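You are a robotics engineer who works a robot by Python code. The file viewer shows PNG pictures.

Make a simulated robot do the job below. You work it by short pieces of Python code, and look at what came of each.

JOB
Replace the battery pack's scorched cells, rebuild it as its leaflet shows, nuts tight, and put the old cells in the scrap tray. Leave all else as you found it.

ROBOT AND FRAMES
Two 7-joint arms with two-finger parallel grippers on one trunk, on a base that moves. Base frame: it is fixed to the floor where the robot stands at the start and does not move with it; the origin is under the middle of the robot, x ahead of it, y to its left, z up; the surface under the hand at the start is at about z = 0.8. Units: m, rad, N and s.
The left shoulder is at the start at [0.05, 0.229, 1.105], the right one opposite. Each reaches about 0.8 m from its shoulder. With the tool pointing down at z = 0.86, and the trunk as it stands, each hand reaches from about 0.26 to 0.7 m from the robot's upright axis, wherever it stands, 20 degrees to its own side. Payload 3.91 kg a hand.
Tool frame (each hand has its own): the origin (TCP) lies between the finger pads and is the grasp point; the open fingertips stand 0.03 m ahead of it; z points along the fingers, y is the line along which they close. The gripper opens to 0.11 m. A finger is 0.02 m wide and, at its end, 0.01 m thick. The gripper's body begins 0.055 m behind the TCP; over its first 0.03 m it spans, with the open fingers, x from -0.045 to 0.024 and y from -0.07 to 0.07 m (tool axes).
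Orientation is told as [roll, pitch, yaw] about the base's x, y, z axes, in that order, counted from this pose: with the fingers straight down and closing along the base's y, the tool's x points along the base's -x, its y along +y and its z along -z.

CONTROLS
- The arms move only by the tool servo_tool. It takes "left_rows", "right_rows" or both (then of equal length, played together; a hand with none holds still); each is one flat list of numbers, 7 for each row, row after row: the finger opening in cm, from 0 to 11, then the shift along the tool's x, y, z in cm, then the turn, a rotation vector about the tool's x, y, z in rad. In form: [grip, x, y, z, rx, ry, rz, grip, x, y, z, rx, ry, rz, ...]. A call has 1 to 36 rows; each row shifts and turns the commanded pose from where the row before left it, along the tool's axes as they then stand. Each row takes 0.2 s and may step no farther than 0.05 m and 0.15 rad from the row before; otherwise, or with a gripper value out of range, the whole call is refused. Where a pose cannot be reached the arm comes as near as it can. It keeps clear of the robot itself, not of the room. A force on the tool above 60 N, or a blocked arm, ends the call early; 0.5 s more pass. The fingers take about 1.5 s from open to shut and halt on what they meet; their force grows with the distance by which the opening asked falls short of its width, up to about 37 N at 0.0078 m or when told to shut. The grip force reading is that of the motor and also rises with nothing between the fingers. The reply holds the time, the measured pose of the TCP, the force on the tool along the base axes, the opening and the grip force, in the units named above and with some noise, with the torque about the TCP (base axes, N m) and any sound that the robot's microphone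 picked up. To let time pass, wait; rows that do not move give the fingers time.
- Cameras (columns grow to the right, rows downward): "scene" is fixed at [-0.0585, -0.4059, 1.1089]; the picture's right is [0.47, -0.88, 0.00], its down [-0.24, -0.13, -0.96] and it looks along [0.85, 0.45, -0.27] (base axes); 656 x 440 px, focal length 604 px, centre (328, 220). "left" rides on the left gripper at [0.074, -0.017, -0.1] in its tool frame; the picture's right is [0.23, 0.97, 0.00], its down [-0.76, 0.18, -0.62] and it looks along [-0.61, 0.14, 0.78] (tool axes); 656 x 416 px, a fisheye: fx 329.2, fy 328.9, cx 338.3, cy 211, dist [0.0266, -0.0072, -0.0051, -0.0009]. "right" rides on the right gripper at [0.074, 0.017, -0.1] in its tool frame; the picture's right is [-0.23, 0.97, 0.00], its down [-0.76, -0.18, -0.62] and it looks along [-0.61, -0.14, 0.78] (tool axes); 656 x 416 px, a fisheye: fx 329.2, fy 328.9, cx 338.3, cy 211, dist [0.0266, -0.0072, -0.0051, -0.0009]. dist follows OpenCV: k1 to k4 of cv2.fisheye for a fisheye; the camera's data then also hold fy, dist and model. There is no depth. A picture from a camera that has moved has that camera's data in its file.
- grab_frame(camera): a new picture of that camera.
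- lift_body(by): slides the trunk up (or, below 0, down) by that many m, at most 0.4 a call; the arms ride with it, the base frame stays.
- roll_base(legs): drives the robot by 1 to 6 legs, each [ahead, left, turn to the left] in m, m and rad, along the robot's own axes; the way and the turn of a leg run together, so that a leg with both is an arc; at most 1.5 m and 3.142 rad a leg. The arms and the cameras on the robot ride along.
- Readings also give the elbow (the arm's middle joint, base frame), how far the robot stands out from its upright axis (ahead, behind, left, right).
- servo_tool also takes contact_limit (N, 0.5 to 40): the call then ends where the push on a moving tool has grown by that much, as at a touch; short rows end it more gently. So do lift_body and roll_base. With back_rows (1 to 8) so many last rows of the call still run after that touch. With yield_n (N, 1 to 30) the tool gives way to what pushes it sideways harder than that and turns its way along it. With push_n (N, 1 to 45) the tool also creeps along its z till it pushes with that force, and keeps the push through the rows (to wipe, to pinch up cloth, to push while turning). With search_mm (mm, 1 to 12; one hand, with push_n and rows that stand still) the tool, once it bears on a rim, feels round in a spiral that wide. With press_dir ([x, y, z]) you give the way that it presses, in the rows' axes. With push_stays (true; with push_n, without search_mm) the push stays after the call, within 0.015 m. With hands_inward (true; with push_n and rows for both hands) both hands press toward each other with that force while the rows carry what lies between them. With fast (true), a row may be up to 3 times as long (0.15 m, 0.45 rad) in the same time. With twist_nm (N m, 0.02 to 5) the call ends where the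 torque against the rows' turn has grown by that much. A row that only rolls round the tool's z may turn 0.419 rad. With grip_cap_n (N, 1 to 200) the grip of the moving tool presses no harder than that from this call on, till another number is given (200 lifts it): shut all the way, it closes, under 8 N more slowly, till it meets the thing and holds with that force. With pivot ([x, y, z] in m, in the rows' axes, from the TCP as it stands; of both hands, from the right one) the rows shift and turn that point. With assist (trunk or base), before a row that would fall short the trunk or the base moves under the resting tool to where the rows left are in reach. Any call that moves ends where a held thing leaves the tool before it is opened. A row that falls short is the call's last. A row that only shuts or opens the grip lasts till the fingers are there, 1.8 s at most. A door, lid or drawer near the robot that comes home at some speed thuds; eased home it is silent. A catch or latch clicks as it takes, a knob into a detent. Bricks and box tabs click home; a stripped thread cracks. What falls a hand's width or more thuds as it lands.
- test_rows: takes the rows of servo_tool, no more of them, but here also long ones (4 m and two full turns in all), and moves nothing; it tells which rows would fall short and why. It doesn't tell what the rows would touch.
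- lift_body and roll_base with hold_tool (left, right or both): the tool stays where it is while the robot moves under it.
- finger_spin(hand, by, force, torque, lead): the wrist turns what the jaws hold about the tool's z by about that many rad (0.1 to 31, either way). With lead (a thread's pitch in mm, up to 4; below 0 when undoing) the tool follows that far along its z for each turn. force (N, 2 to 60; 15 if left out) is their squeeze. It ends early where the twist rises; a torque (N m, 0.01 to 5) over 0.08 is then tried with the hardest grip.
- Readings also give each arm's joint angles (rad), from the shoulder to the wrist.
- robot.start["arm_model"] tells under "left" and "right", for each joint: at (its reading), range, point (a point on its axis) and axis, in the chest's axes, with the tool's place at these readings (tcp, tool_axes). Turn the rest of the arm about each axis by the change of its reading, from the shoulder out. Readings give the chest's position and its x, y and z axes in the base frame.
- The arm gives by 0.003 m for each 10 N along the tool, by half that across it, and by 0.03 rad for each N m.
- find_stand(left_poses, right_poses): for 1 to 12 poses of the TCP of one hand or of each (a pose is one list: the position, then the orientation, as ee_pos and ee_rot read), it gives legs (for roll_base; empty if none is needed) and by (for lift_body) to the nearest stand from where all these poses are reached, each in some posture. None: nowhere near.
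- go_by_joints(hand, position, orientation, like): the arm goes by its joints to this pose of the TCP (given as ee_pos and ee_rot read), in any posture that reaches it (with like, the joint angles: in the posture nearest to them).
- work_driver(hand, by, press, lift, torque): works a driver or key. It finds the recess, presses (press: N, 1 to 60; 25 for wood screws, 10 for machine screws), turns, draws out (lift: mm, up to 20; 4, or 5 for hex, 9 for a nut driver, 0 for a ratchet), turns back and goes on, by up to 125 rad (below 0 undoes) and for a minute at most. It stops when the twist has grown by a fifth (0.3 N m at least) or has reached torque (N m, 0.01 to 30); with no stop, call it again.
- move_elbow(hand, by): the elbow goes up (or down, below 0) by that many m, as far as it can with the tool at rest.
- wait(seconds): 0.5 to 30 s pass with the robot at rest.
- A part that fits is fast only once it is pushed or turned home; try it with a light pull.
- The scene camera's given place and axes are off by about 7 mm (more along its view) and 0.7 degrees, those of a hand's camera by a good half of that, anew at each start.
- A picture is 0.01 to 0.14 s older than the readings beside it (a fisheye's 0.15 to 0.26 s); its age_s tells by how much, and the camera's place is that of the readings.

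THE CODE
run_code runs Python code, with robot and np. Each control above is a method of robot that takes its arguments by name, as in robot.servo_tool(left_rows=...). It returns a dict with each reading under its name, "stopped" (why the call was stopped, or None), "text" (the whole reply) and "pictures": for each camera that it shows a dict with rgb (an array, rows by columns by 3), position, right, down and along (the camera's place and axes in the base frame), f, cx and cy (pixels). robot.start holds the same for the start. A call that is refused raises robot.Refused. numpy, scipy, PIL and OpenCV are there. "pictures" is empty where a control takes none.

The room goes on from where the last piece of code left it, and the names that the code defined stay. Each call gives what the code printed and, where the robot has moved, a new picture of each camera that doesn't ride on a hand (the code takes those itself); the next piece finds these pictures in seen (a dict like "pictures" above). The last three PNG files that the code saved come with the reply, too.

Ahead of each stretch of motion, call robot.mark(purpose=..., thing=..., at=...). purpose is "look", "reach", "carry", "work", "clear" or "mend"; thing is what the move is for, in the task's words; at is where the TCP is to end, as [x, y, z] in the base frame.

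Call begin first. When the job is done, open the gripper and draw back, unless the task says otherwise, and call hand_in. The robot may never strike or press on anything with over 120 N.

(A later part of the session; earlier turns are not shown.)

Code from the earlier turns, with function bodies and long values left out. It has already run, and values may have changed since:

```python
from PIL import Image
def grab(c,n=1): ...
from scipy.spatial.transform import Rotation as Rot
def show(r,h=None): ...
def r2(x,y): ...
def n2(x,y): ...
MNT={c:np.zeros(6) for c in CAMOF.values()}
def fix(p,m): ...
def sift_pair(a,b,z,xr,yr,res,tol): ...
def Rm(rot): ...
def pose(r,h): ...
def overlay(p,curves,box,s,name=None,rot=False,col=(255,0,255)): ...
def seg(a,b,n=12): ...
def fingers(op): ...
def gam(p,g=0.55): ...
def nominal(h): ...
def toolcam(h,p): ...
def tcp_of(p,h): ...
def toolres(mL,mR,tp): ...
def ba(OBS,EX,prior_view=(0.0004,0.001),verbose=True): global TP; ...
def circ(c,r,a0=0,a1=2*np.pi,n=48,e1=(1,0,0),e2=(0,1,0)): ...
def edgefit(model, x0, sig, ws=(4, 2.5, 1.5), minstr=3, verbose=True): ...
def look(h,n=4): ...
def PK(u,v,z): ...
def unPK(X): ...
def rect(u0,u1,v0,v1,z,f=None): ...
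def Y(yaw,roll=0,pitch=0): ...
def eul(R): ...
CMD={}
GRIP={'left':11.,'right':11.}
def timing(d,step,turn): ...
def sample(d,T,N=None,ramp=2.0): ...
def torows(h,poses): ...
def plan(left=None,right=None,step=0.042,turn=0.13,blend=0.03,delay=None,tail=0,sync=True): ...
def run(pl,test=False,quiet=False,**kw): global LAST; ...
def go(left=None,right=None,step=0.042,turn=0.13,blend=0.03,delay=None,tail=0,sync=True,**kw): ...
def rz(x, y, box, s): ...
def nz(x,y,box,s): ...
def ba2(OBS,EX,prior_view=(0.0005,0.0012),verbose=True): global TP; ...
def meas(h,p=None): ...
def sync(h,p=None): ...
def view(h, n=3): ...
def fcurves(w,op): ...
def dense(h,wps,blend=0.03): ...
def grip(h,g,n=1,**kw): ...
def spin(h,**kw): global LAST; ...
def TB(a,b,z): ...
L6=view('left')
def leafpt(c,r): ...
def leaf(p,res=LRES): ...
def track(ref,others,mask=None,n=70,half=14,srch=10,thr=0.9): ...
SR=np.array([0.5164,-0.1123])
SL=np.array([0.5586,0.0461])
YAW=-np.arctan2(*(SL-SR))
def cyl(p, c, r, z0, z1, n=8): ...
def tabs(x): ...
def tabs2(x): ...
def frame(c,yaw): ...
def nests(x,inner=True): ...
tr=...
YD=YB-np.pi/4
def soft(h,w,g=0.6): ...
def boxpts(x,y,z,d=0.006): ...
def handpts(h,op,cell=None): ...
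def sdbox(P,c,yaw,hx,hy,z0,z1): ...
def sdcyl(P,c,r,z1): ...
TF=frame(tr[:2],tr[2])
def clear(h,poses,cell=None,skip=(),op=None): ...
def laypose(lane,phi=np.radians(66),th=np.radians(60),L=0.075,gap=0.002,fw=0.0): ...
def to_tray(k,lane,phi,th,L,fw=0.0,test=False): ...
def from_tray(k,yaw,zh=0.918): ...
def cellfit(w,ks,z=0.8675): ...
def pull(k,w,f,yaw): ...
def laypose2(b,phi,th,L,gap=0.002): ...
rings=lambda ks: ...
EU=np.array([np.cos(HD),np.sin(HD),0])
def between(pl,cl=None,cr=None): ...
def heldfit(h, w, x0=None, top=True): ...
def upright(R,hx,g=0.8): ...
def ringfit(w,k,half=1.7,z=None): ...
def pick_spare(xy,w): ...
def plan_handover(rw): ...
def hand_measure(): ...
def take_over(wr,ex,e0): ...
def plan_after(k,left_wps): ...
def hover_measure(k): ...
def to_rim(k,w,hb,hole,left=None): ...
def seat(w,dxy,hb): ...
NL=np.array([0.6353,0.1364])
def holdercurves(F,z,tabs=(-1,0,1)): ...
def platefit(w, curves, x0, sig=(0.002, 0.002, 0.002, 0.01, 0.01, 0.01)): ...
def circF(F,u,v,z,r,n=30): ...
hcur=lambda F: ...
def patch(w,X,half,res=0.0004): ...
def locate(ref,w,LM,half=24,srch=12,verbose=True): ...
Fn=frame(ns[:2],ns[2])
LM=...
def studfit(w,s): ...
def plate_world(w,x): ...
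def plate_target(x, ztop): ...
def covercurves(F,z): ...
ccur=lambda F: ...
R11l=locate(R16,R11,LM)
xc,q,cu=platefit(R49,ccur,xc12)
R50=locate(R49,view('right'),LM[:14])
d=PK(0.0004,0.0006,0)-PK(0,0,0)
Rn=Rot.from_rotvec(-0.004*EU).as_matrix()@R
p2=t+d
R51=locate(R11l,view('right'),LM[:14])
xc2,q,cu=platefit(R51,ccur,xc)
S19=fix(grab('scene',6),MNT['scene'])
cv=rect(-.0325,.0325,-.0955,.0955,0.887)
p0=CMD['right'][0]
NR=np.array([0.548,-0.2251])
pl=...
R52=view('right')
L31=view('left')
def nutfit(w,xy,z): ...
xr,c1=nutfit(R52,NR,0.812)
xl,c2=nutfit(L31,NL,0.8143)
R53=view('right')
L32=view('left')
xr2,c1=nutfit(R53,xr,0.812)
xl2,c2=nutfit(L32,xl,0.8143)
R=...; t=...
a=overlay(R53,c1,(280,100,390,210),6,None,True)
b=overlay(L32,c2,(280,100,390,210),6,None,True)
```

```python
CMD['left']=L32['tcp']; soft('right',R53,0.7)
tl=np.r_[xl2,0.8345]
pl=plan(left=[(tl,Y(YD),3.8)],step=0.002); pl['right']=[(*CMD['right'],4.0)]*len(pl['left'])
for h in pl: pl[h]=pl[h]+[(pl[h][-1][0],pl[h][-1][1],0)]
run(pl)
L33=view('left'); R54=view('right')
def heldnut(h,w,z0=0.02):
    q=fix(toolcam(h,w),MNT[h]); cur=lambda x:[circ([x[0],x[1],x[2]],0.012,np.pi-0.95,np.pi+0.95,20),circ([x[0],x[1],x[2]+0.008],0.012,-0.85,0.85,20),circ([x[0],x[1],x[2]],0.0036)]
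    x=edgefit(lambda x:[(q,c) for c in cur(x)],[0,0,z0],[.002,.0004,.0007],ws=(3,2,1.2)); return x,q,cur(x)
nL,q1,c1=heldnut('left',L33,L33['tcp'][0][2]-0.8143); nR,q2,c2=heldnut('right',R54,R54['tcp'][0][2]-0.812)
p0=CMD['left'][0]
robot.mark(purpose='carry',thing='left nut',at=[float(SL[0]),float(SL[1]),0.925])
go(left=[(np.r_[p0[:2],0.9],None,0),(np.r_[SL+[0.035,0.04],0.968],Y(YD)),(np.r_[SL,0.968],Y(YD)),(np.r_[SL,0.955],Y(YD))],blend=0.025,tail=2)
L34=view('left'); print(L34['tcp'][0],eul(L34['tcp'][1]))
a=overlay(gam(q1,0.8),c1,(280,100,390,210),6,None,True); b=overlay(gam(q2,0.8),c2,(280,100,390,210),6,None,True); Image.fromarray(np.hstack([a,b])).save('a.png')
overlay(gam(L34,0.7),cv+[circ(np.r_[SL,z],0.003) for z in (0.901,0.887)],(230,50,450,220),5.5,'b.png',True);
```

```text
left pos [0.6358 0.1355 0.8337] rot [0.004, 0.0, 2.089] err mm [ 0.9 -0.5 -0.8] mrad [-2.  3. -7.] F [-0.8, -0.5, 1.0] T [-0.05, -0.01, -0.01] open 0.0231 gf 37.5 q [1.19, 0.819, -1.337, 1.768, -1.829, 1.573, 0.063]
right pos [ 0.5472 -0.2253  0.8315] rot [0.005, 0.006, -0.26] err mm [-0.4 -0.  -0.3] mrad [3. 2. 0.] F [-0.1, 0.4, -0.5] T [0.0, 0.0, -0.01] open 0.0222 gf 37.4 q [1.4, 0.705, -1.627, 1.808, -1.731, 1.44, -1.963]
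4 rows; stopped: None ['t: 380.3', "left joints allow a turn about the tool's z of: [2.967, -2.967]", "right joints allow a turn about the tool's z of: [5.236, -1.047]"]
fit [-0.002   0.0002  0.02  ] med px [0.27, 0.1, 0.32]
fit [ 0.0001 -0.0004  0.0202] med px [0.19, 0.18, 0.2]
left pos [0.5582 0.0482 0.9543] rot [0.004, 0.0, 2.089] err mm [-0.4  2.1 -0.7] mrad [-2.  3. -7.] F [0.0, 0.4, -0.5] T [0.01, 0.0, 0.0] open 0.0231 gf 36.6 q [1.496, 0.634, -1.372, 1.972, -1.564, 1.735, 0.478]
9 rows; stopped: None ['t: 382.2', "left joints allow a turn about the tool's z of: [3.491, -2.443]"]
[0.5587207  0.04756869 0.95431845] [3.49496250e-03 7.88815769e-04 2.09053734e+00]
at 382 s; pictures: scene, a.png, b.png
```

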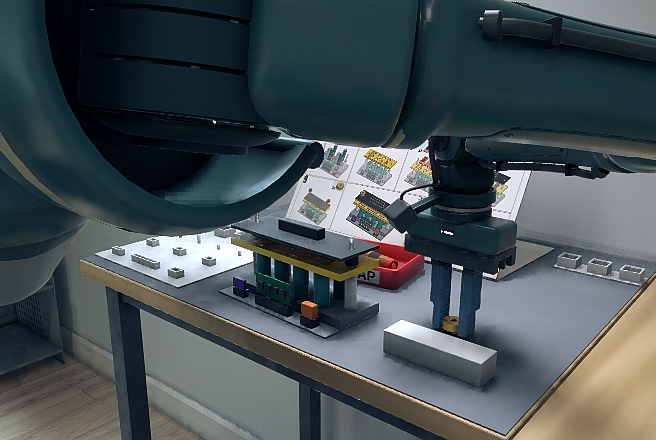

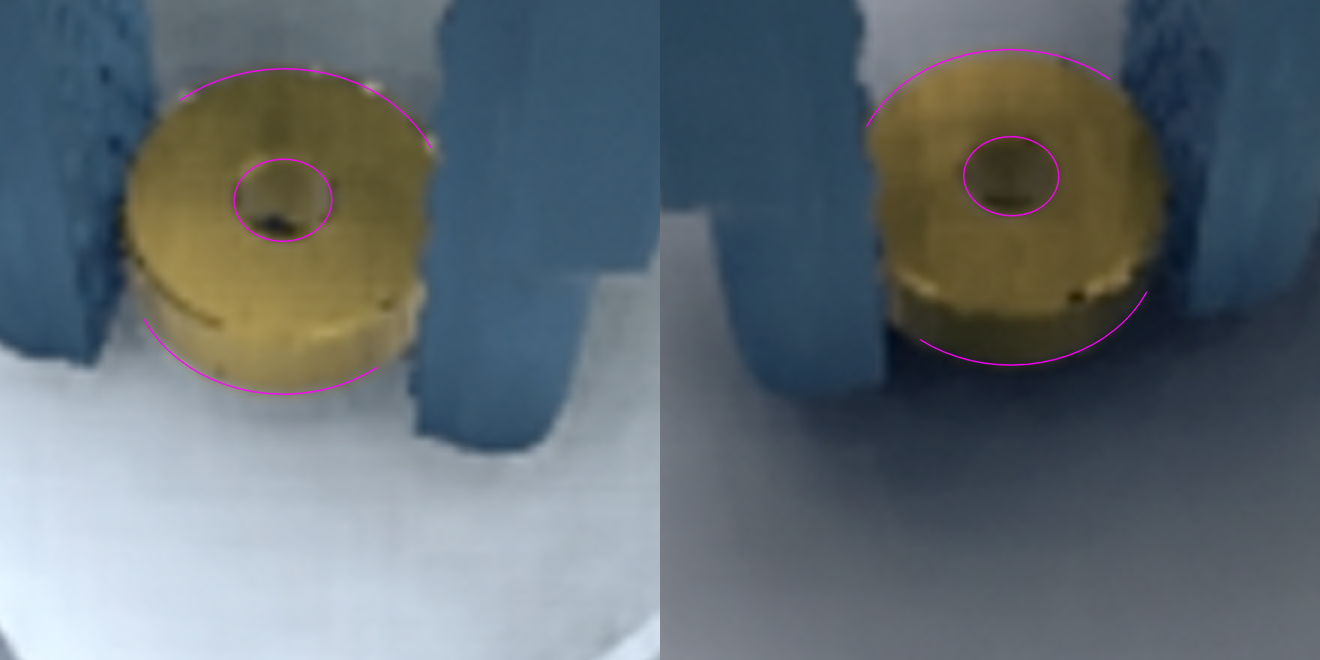

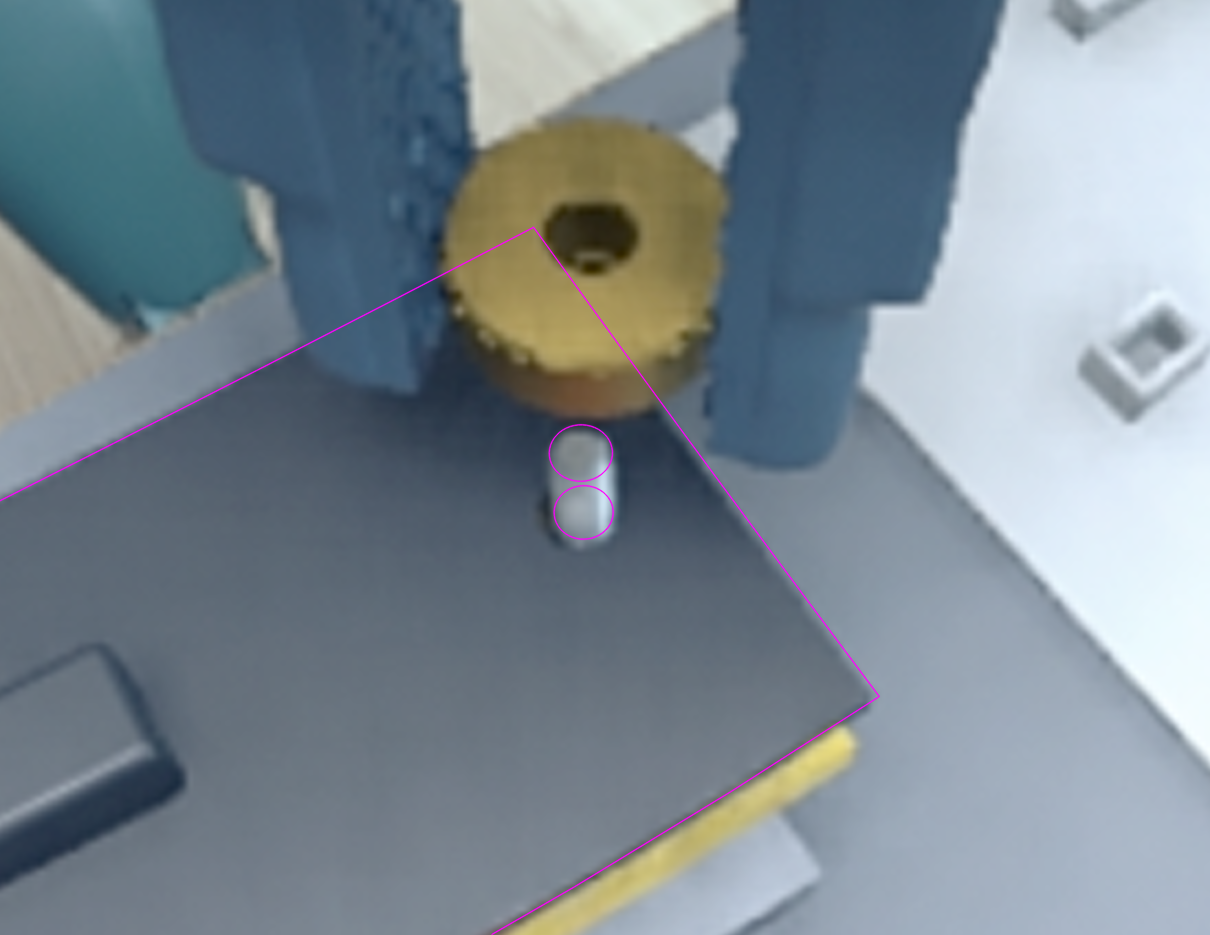

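```python
nL,q1,c1=heldnut('left',L34,0.02)
def studfit2(w,s):
    ca=np.arctan2(*(w['position'][:2]-s)[::-1])
    return edgefit(lambda x:[(w,c) for c in cyl(w,x,0.003,0.889,0.899,10)]+[(w,circ([x[0],x[1],0.9003],0.0028,ca+np.pi-1.1,ca+np.pi+1.1,10)),(w,circ([x[0],x[1],0.887],0.003,ca-1.1,ca+1.1,10))],s,[.002,.002],ws=(3,2,1.2))
sL=studfit2(L34,SL)
LML=[PK(0.0325,0.0955,0.887),PK(0.006,0.034,0.901),PK(-0.006,0.034,0.901),PK(0.033,0.096,0.8131),Fn(0,-0.07,0.811),Fn(0,0,0.811),TF(-tr[3],tr[4],0.829),np.array([0.689,0.124,0.814]),np.array([0.6345,0.136,0.806]),PK(0.0325,0.0,0.887),PK(0,0.0955,0.887),PK(0.006,-0.034,0.901),np.array([0.522,0.16,0.811])]
soft('left',L34,0.4); Rt=Y(YD)
nb=nL+[0,0,0.012]
tg=np.r_[sL,0.904]-Rt@nb
go(left=[(tg,Rt)],step=0.008,tail=1)
L35=locate(L34,view('left'),LML); t,R=L35['tcp']; bot=t+R@nb; d=np.r_[sL,0.901]-bot; print('stud-nut in tool',(R.T@d*1e3).round(1),eul(R).round(4))
R55=view('right'); S20=fix(grab('scene',6),MNT['scene'])
a=overlay(gam(L35,0.7),[circ(np.r_[sL,z],0.003) for z in (0.901,0.887)],(280,90,390,200),6,None,True); b=overlay(gam(S20,0.7),[],(235,195,285,245),13.2); Image.fromarray(np.hstack([a,b])).save('a.png')
```

```text
fit [-0.0017 -0.0001  0.0192] med px [0.21, 0.2, 0.23]
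fit [0.5588 0.0459] med px [0.0, 0.0, 0.12, 0.18]
left pos [0.5596 0.0454 0.9346] rot [0.002, 0.001, 2.095] err mm [ 0.   1.  -0.6] mrad [-2.  1. -1.] F [-1.2, -0.3, -0.3] T [0.02, 0.01, 0.03] open 0.0231 gf 37.0 q [1.461, 0.627, -1.398, 1.962, -1.611, 1.703, 0.48]
6 rows; stopped: None ['t: 383.6', "left joints allow a turn about the tool's z of: [3.491, -2.443]"]
located with 9 marks: shift [ 0.6 -0.5 -0.6 -1.3 -1.3  1.4] px [0.2 0.4 0.4 0.6 0.1 0.2 0.2 0.1 1.2]
stud-nut in tool [-0.6  0.8  1.7] [1.6000e-03 1.4000e-03 2.0979e+00]
at 384 s; pictures: scene, a.png
```

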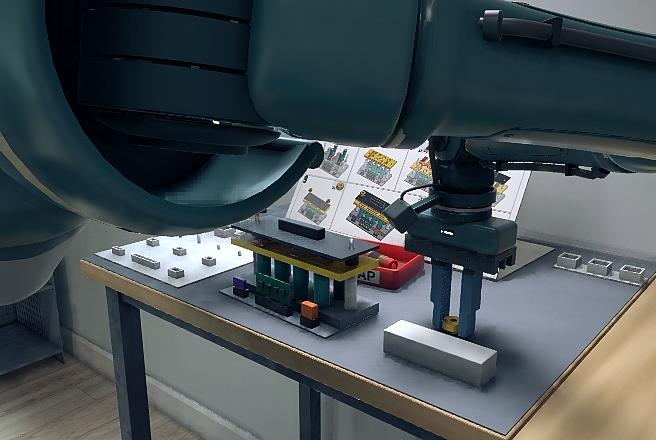

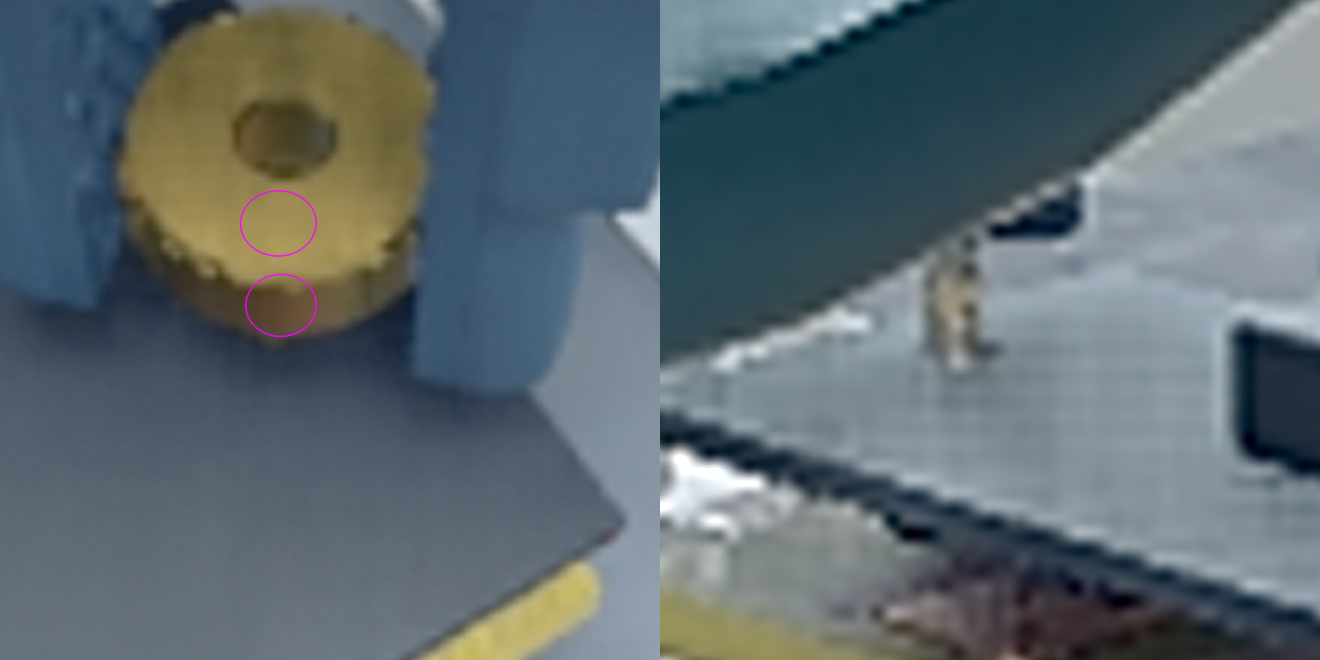

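```python
CMD['left']=(t,R); dd=R@np.array([-0.0005,0.0007,0]); dd[2]=0
p2=t+dd; p2[2]=0.9195
r=go(left=[(t+dd+[0,0,-0.0005],R),(p2,R)],step=0.003,blend=0.0003,contact_limit=3)
L36=locate(L34,view('left'),LML); nL2,q1,c1=heldnut('left',L36,nL[2]); t,R=L36['tcp']; print('nut top',(t+R@nL2).round(4),'stud',sL)
overlay(gam(L36,0.7),[circ(np.r_[sL,0.901],0.003)],(280,100,390,210),6,'a.png',True);
```

```text
left pos [0.5608 0.0445 0.9324] rot [0.001, 0.001, 2.095] err mm [ 1.   0.1 12.9] mrad [ 1. -0. -3.] F [0.1, 0.0, 0.5] T [0.07, 0.01, -0.01] open 0.0231 gf 37.0 q [1.457, 0.627, -1.4, 1.965, -1.614, 1.702, 0.483]
7 rows; stopped: stopped in row 4 (left hand): the force on the tool changed by as much as was asked; the commanded pose now lies on the row's line, as far along as the tool got ['t: 384.8', "left joints allow a turn about the tool's z of: [3.491, -2.443]", "stopped in row 4 (left hand): the force on the tool changed by as much as was asked; the commanded pose now lies on the row's line, as far along as the tool got"]
located with 10 marks: shift [-0.2  0.4 -0.5 -1.7 -0.5  0.7] px [0.1 0.3 0.5 0.7 0.2 0.5 0.3 0.1 0.1 0.1]
fit [-0.0012 -0.0001  0.0184] med px [0.17, 0.18, 0.22]
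nut top [0.5592 0.0449 0.9137] stud [0.55882568 0.04588433]
at 385 s; pictures: scene, a.png
```

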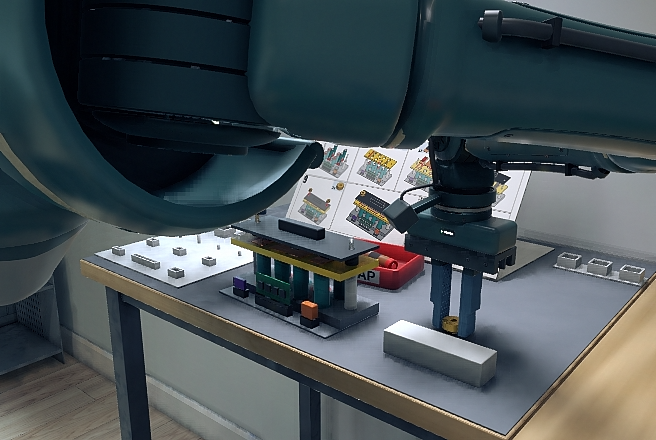

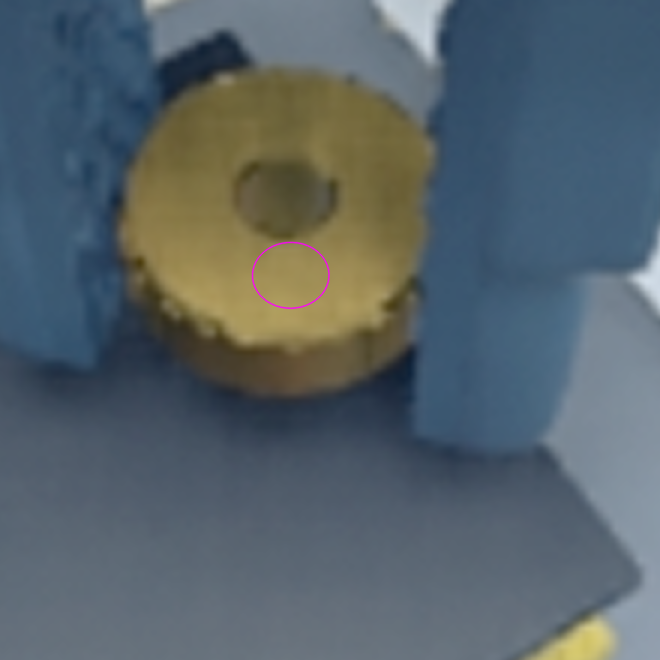

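```python
CMD['left']=(t,R); dd=np.array([-0.0003,0.0013,0])
p2=t+dd; p2[2]=0.9195
r=go(left=[(t+dd+[0,0,0.0004],R),(p2,R)],step=0.002,blend=0.0003,contact_limit=3)
L36=locate(L34,view('left'),LML); nL2,q1,c1=heldnut('left',L36,nL[2]); t,R=L36['tcp']; print('nut top',(t+R@nL2).round(4),'stud',sL)
overlay(gam(L36,0.7),[circ(np.r_[sL,0.901],0.003)],(280,100,390,210),6,'a.png',True);
```

```text
left pos [0.5577 0.0449 0.921 ] rot [0.002, 0.0, 2.098] err mm [-1.8 -0.3  1.5] mrad [1. 1. 1.] F [-1.0, -0.1, -0.3] T [0.01, -0.08, -0.01] open 0.0231 gf 37.0 q [1.438, 0.634, -1.412, 1.976, -1.637, 1.686, 0.483]
9 rows; stopped: stopped in row 8 (left hand): the force on the tool changed by as much as was asked; the commanded pose now lies on the row's line, as far along as the tool got ['t: 387.0', "left joints allow a turn about the tool's z of: [3.491, -2.443]", "stopped in row 8 (left hand): the force on the tool changed by as much as was asked; the commanded pose now lies on the row's line, as far along as the tool got"]
located with 9 marks: shift [ 0.5  0.5  0.3 -0.7 -1.3  0.3] px [0.2 0.8 0.4 1.  0.2 0.4 0.4 0.1 0.5]
fit [-0.0013 -0.0001  0.0186] med px [0.16, 0.21, 0.42]
nut top [0.5582 0.0462 0.9036] stud [0.55882568 0.04588433]
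at 387 s; pictures: scene, a.png
```

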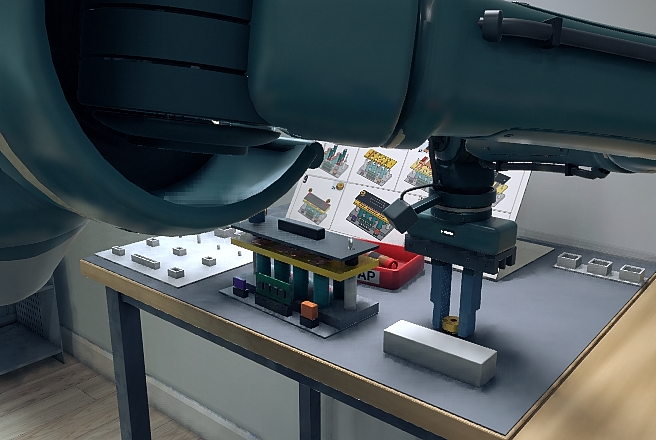

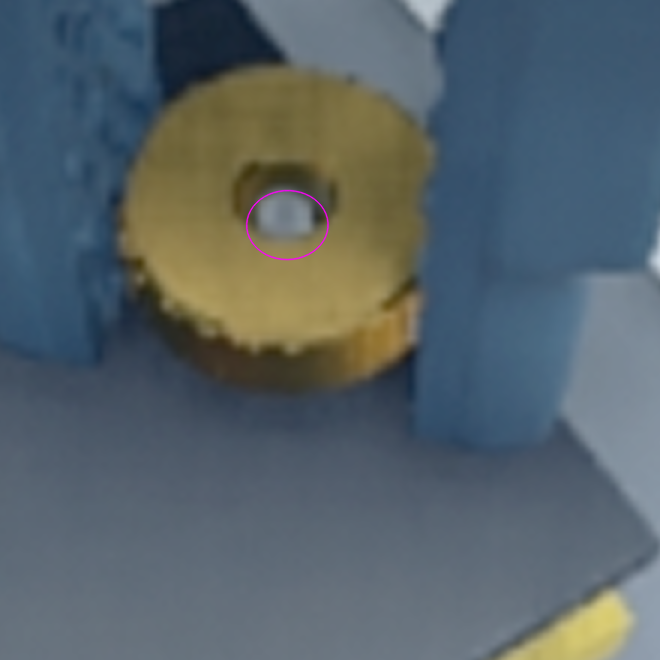

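```python
robot.mark(purpose='work',thing='left nut',at=[float(SL[0]),float(SL[1]),0.919])
r=spin('left',by=31,lead=0.75,force=20,torque=0.3); totL=r['fingers rolled']; print(r['stopped'])
L37=view('left'); t,R=L37['tcp']
x=edgefit(lambda x:[(L37,circ([sL[0]+x[1],sL[1]+x[2],x[0]],0.012))],[0.901,0,0],[.005,.0005,.0005],ws=(5,3,1.5))
S20=fix(grab('scene',6),MNT['scene'])
a=overlay(gam(L37,0.7),[circ(np.r_[sL,0.899],0.012)],(280,100,390,210),6,None,True); b=overlay(gam(S20,0.7),[],(235,195,285,245),13.2); Image.fromarray(np.hstack([a,b])).save('a.png')
```

```text
t: 454.3
left_ee_pos: [0.5589, 0.0474, 0.9195]
left_ee_rot: [-0.012, -0.004, -1.053]
left_ft_force: [0.8, -0.5, -1.0]
left_mean force: [0.01, 0.01, 0.17]
left_ft_torque: [0.03, -0.01, 0.02]
left_opening: 0.0365
left_grip_force: 0.1
left_joint angles: [1.368, 0.632, -1.34, 1.977, -1.669, 1.728, -2.679]
left_elbow: [0.5237, 0.3478, 1.0639]
fingers rolled: 21.991
strokes: 8
None
fit [ 8.987e-01 -3.000e-04 -4.000e-04] med px [0.36]
at 454 s; pictures: scene, a.png
```

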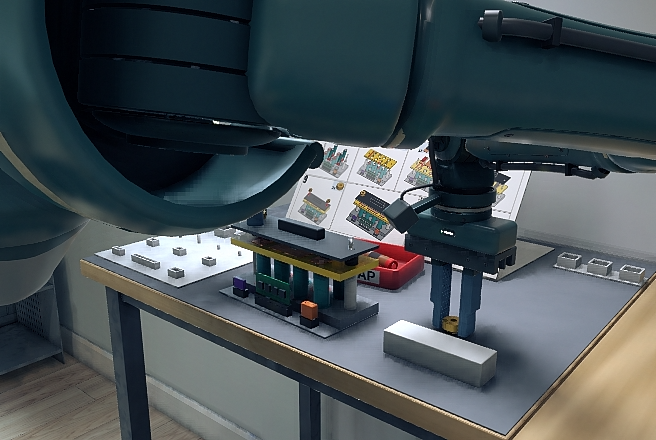

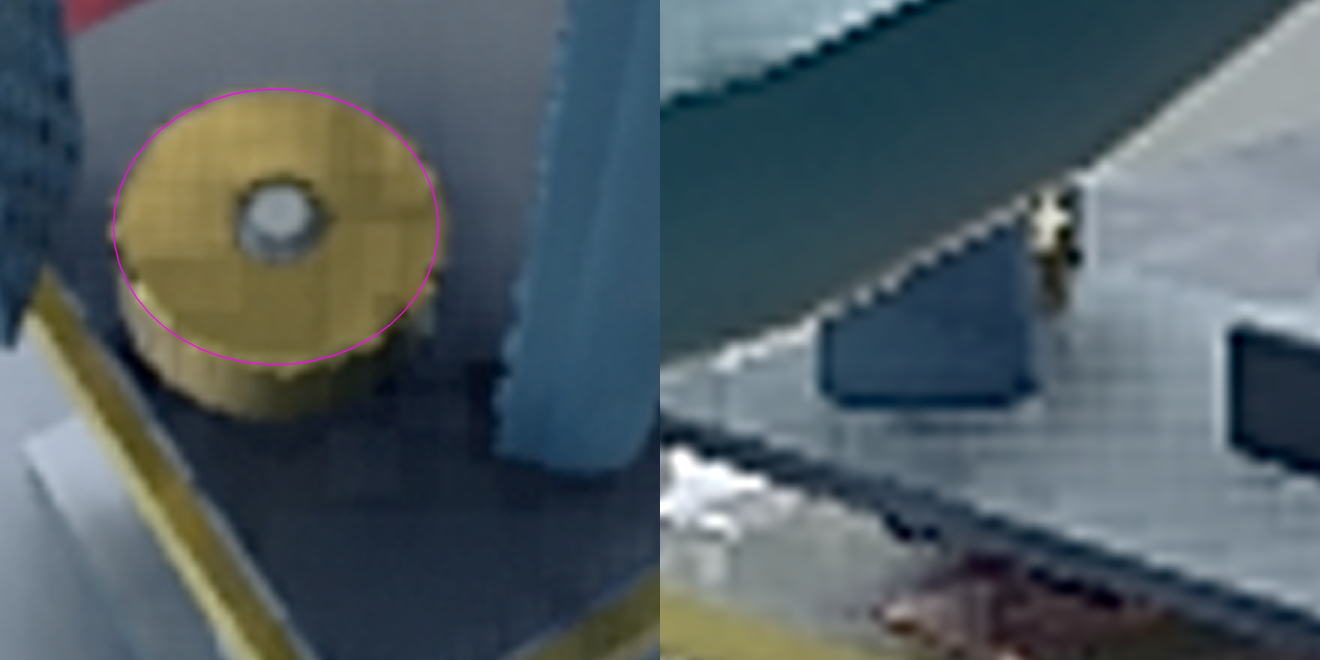

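```python
r=spin('left',by=10,lead=0.75,force=20,torque=0.3); totL+=r['fingers rolled']; print(r['stopped'],totL)
print([ (k,r[k]) for k in r if k not in robot.start])
L38=view('left'); t,R=L38['tcp']
x=edgefit(lambda x:[(L38,circ([sL[0]+x[1],sL[1]+x[2],x[0]],0.012))],[0.899,0,0],[.005,.0005,.0005],ws=(5,3,1.5))
S20=fix(grab('scene',6),MNT['scene'])
a=overlay(gam(L38,0.7),[circ(np.r_[sL,0.899],0.012)],(280,100,390,210),6,None,True); b=overlay(gam(L6,0.7),[],(280,100,390,210),6,None,True); Image.fromarray(np.hstack([a,b])).save('a.png')
```

```text
t: 501.1
left_ee_pos: [0.5582, 0.0482, 0.9189]
left_ee_rot: [0.0, 0.016, 1.514]
left_ft_force: [-0.9, -0.4, 1.0]
left_mean force: [0.0, -0.16, 0.02]
left_ft_torque: [0.02, 0.0, 0.01]
left_opening: 0.0367
left_grip_force: 0.0
left_joint angles: [1.269, 0.618, -1.225, 1.986, -1.728, 1.801, -0.124]
left_elbow: [0.5187, 0.3411, 1.0352]
fingers rolled: 10.001
strokes: 5
None 31.991999999999997
[('left_mean force', [0.0, -0.16, 0.02]), ('right_mean force', [0.0, 0.13, -0.12]), ('fingers rolled', 10.001), ('strokes', 5)]
fit [ 9.005e-01 -7.000e-04 -0.000e+00] med px [0.45]
at 501 s; pictures: scene, a.png
```

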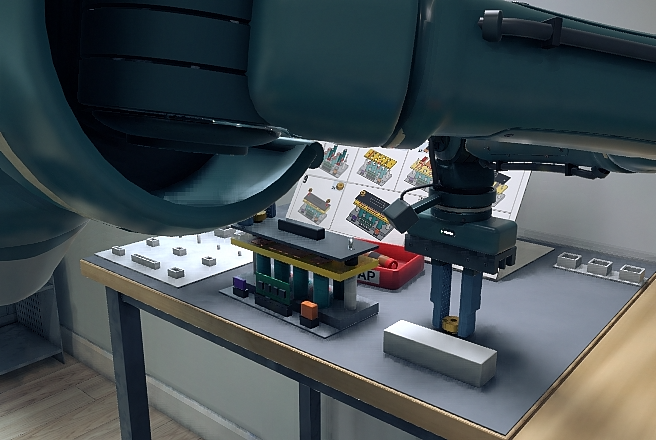

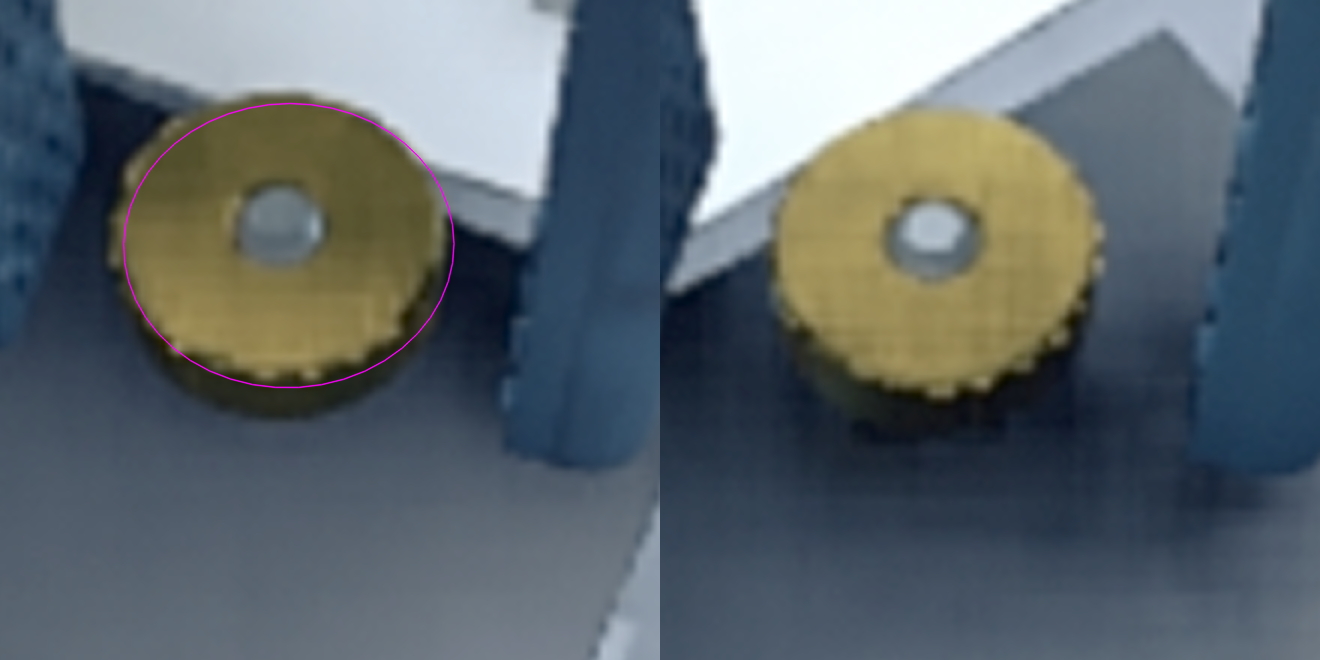

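```python
t,R=CMD['left']; print(t,eul(R))
r=grip('left',0,2)
La=view('left')
def twist(h,ang,lim,turn=0.05):
    t,R=CMD[h]; r=go(**{h:[(t,R@Rot.from_rotvec([0,0,ang]).as_matrix(),0)]},turn=turn,twist_nm=lim,tail=2); return r
r=twist('left',0.5,0.25)
Lb=view('left')
a=overlay(gam(La,0.7),[],(290,105,385,200),7,None,True); b=overlay(gam(Lb,0.7),[],(290,105,385,200),7,None,True); Image.fromarray(np.hstack([a,b])).save('a.png')
```

```text
[0.55788715 0.04758264 0.9187607 ] [0.00211258 0.01662838 1.51404074]
left pos [0.5582 0.0482 0.9189] rot [0.0, 0.016, 1.514] err mm [0.3 0.6 0.1] mrad [ 1. -2. -0.] F [-0.3, -1.1, 1.3] T [0.01, 0.04, -0.04] open 0.0223 gf 37.2 q [1.269, 0.618, -1.225, 1.986, -1.728, 1.801, -0.124]
2 rows; stopped: None ['t: 502.1', "left joints allow a turn about the tool's z of: [2.793, -3.142]"]
left pos [0.5583 0.0481 0.9189] rot [0.0, 0.018, 1.408] err mm [0.4 0.5 0.1] mrad [ -0.   7. 394.] F [-0.2, 0.0, 0.0] T [0.01, 0.02, -0.15] open 0.0222 gf 37.4 q [1.321, 0.632, -1.286, 1.984, -1.698, 1.756, -0.222]
14 rows; stopped: stopped in row 4 (left hand): the torque grew by the amount asked; the commanded pose is now the measured one ['t: 503.9', "left joints allow a turn about the tool's z of: [2.793, -3.142]", 'stopped in row 4 (left hand): the torque grew by the amount asked; the commanded pose is now the measured one']
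at 504 s; pictures: scene, a.png
```

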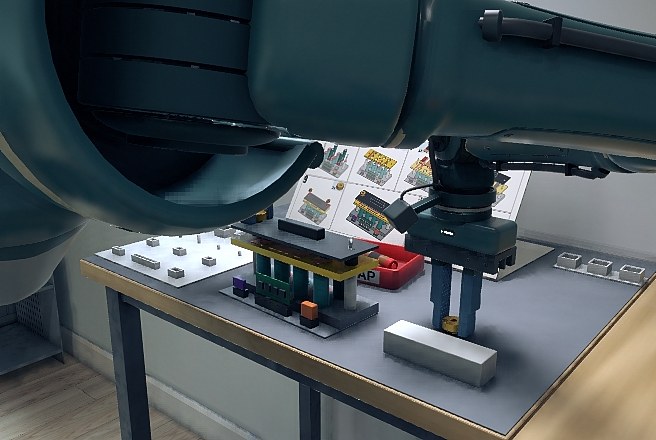

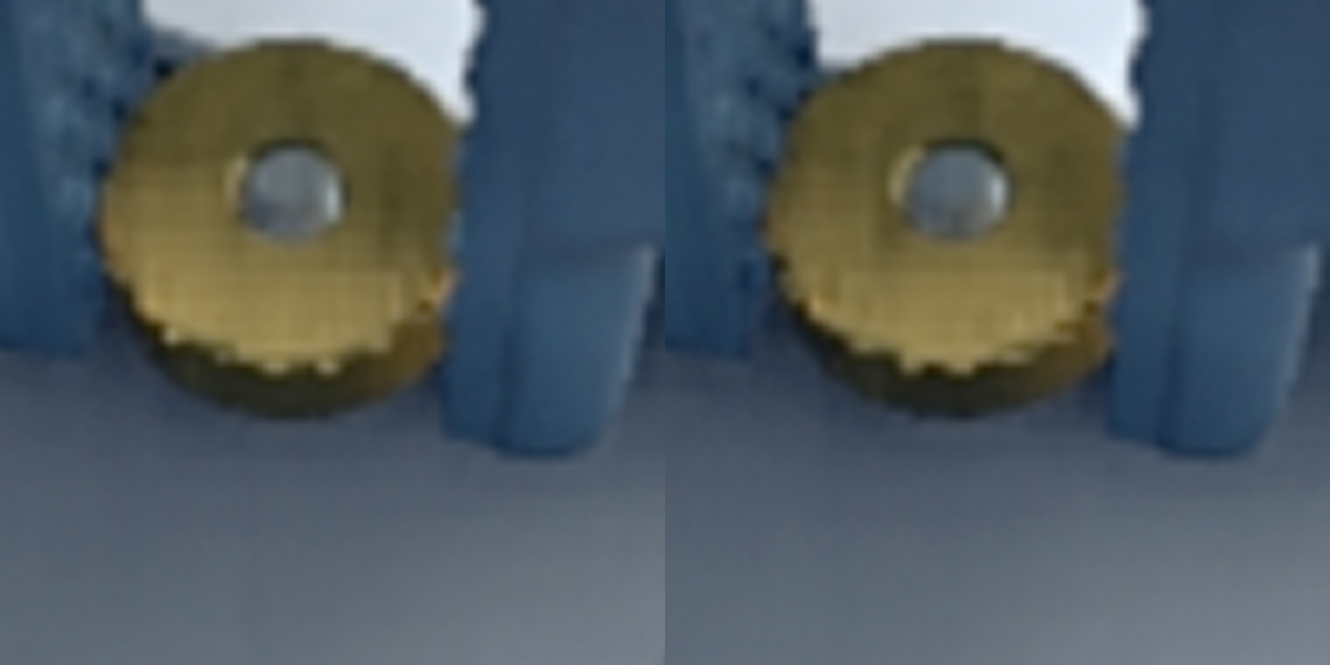

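```python
r=twist('left',0.14,0.7,turn=0.04)
print([ (k,r[k]) for k in r if k not in robot.start])
Lc=view('left')
a=overlay(gam(Lb,0.7),[],(290,105,385,200),7,None,True); b=overlay(gam(Lc,0.7),[],(290,105,385,200),7,None,True); Image.fromarray(np.hstack([a,b])).save('a.png')
```

```text
left pos [0.5583 0.0479 0.9189] rot [0.001, 0.019, 1.286] err mm [ 0.  -0.2  0. ] mrad [-0.  4. 18.] F [-0.9, -0.8, -0.3] T [-0.04, 0.01, 0.31] open 0.0222 gf 36.7 q [1.325, 0.63, -1.292, 1.983, -1.695, 1.754, -0.346]
8 rows; stopped: None ['t: 506.4', "left joints allow a turn about the tool's z of: [2.618, -3.316]"]
[('left_mean force', [-0.42, -0.32, 0.14]), ('right_mean force', [0.07, 0.13, -0.2]), ("left joints allow a turn about the tool's z of", [2.618, -3.316])]
at 506 s; pictures: scene, a.png
```

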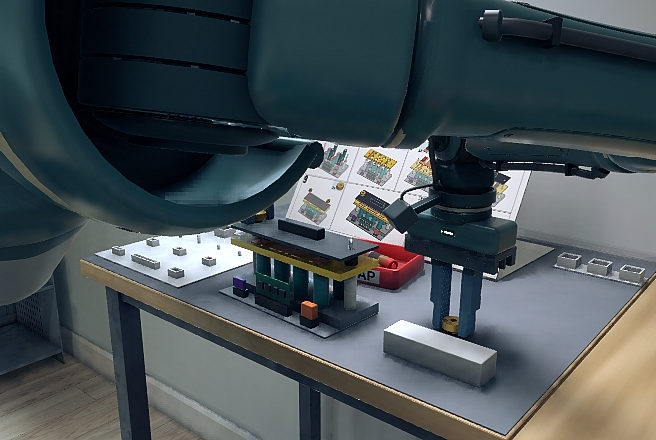

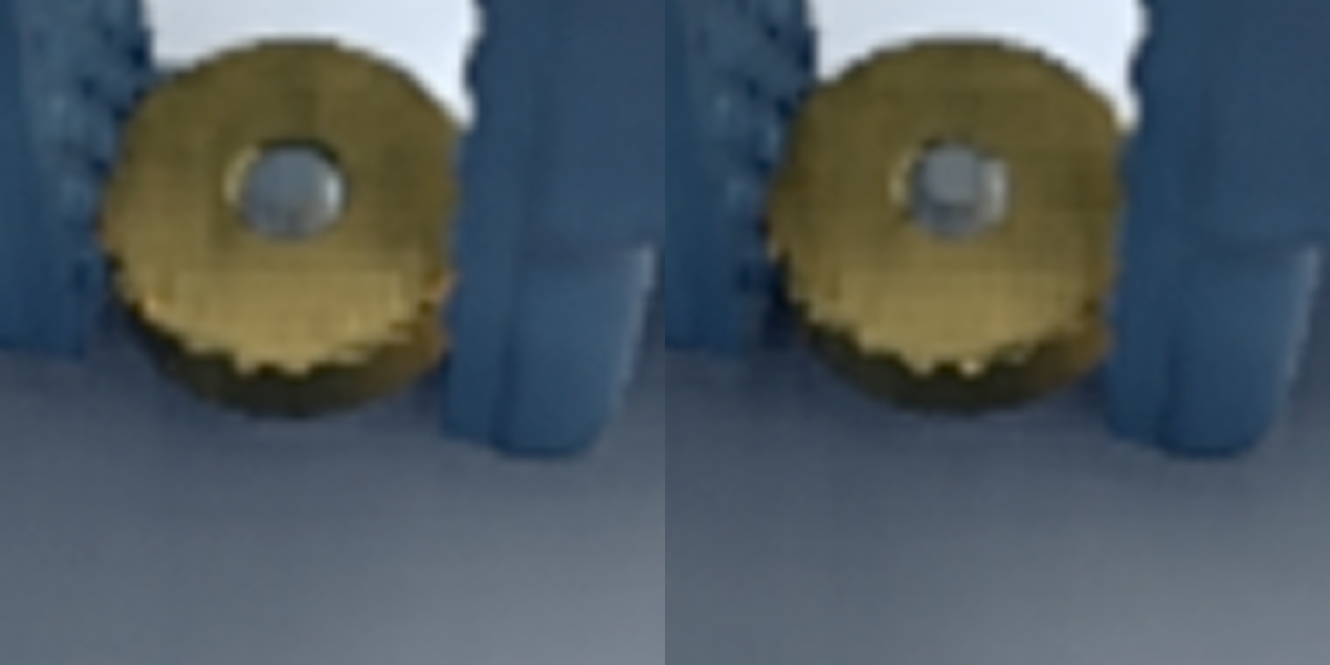

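```python
import inspect
tL,RL=CMD['left']; tR,RR=CMD['right']
nR=np.array([0.0001,-0.0004,0.020])
SR=np.array(SR); print(SR, SL)
RRt=Y(-0.26)
hov=np.array([SR[0],SR[1],0.955])-RRt@np.array([nR[0],nR[1],0])
G0=GRIP['left']; GRIP['left']=3.8
pl=plan(left=[(tL+[0,0,0.06],RL,3.8),(np.array([0.55,0.22,1.02]),Y(1.0),3.8)],
        right=[(np.array([tR[0],tR[1],0.93]),RRt,0),(np.array([0.535,-0.18,0.972]),RRt,0),(hov+[0,0,0.017],RRt,0),(hov,RRt,0)],step=0.03,sync=False,tail=1)
GRIP['left']=G0
between(pl)
run(pl,test=True)
for p,R,g in pl['right']: print(p.round(4),g)
for p,R,g in pl['left']: print(p.round(4),g)
```

```text
[ 0.5164 -0.1123] [0.5586 0.0461]
between mm [100. 100. 105. 118. 127. 133. 133. 132. 138. 146. 146.]
every row is in reach
[ 0.5476 -0.2253  0.8397] 0.0
[ 0.5476 -0.2253  0.8618] 0.0
[ 0.5476 -0.2253  0.8917] 0.0
[ 0.5467 -0.2221  0.9216] 0.0
[ 0.5425 -0.207   0.9467] 0.0
[ 0.5362 -0.1841  0.9643] 0.0
[ 0.5285 -0.1561  0.9718] 0.0
[ 0.5207 -0.1273  0.972 ] 0.0
[ 0.5166 -0.1119  0.9625] 0.0
[ 0.5166 -0.1119  0.955 ] 0.0
[ 0.5166 -0.1119  0.955 ] 0.0
[0.5583 0.0481 0.9261] 3.8
[0.5583 0.0481 0.9477] 3.8
[0.5579 0.0563 0.9742] 3.8
[0.5567 0.0816 0.9869] 3.8
[0.5554 0.1091 0.9935] 3.8
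[0.554  0.1375 1.0003] 3.8
[0.5527 0.165  1.0068] 3.8
[0.5513 0.1925 1.0134] 3.8
[0.5503 0.2131 1.0184] 3.8
[0.55 0.22 1.02] 3.8
[0.55 0.22 1.02] 3.8
at 506 s; pictures: scene
```

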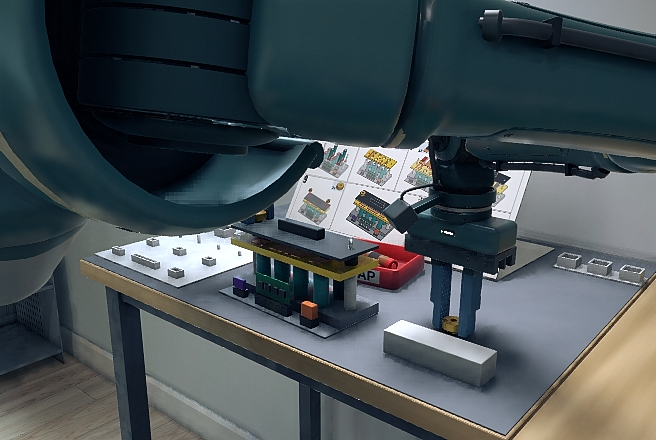

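```python
robot.mark(purpose='clear',thing='left nut',at=[0.558,0.048,0.919])
grip('left',3.8)
robot.mark(purpose='carry',thing='right nut',at=[float(a) for a in hov])
pl=plan(left=[(tL+[0,0,0.06],RL,3.8),(np.array([0.55,0.22,1.02]),Y(1.0),3.8)],
        right=[(np.array([tR[0],tR[1],0.93]),RRt,0),(np.array([0.535,-0.18,0.972]),RRt,0),(hov+[0,0,0.017],RRt,0),(hov,RRt,0)],step=0.03,sync=False,tail=1)
run(pl)
w=view('right')
x,q,cs=heldnut('right',w,0.02); print('nut',x)
s=studfit2(w,SR); print('stud',s, SR)
overlay(q,cs,(200,130,480,400),4,'a.png')
overlay(w,cyl(w,s,0.003,0.889,0.899,10)+[circ([s[0],s[1],0.887],0.003)],(200,130,480,400),4,'b.png')
print(w['tcp'])
```

```text
left pos [0.5583 0.0479 0.9189] rot [-0.001, 0.018, 1.276] err mm [ 0.  -0.2  0. ] mrad [0. 1. 8.] F [0.5, 0.1, -0.5] T [0.01, 0.01, 0.0] open 0.0383 gf 0.1 q [1.326, 0.63, -1.292, 1.983, -1.695, 1.752, -0.354]
1 rows; stopped: None ['t: 507.4', "left joints allow a turn about the tool's z of: [2.618, -3.316]"]
left pos [0.5494 0.2194 1.0207] rot [0.0, 0.007, 1.009] err mm [-0.6 -0.6  0.7] mrad [-6.  4.  9.] F [-0.1, -0.1, 0.0] T [0.02, -0.01, 0.02] open 0.0383 gf 0.1 q [1.532, 1.175, -1.168, 2.14, -1.374, 1.883, -0.941]
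right pos [ 0.5133 -0.1124  0.954 ] rot [0.005, 0.006, -0.26] err mm [-3.3 -0.5 -1. ] mrad [ 6.  5. -0.] F [-0.4, -0.7, -0.3] T [0.04, 0.0, 0.0] open 0.0222 gf 37.3 q [1.595, 0.457, -1.492, 1.915, -1.515, 1.646, -1.62]
11 rows; stopped: None ['t: 509.7', "left joints allow a turn about the tool's z of: [2.094, -3.84]", "right joints allow a turn about the tool's z of: [4.538, -1.396]"]
fit [-0.0002 -0.0004  0.0207] med px [0.2, 0.17, 0.3]
nut [-0.00021917 -0.00035467  0.02067377]
fit [ 0.5164 -0.1124] med px [0.41, 0.57, 0.7, 0.31]
stud [ 0.5164087  -0.11243326] [ 0.5164 -0.1123]
(array([ 0.51435743, -0.11287653,  0.95416471]), array([[-0.96641822,  0.25694494, -0.00388885],
       [ 0.2569231 ,  0.96641704,  0.00535007],
       [ 0.00513292,  0.00417127, -0.99997813]]))
at 510 s; pictures: scene, a.png, b.png
```

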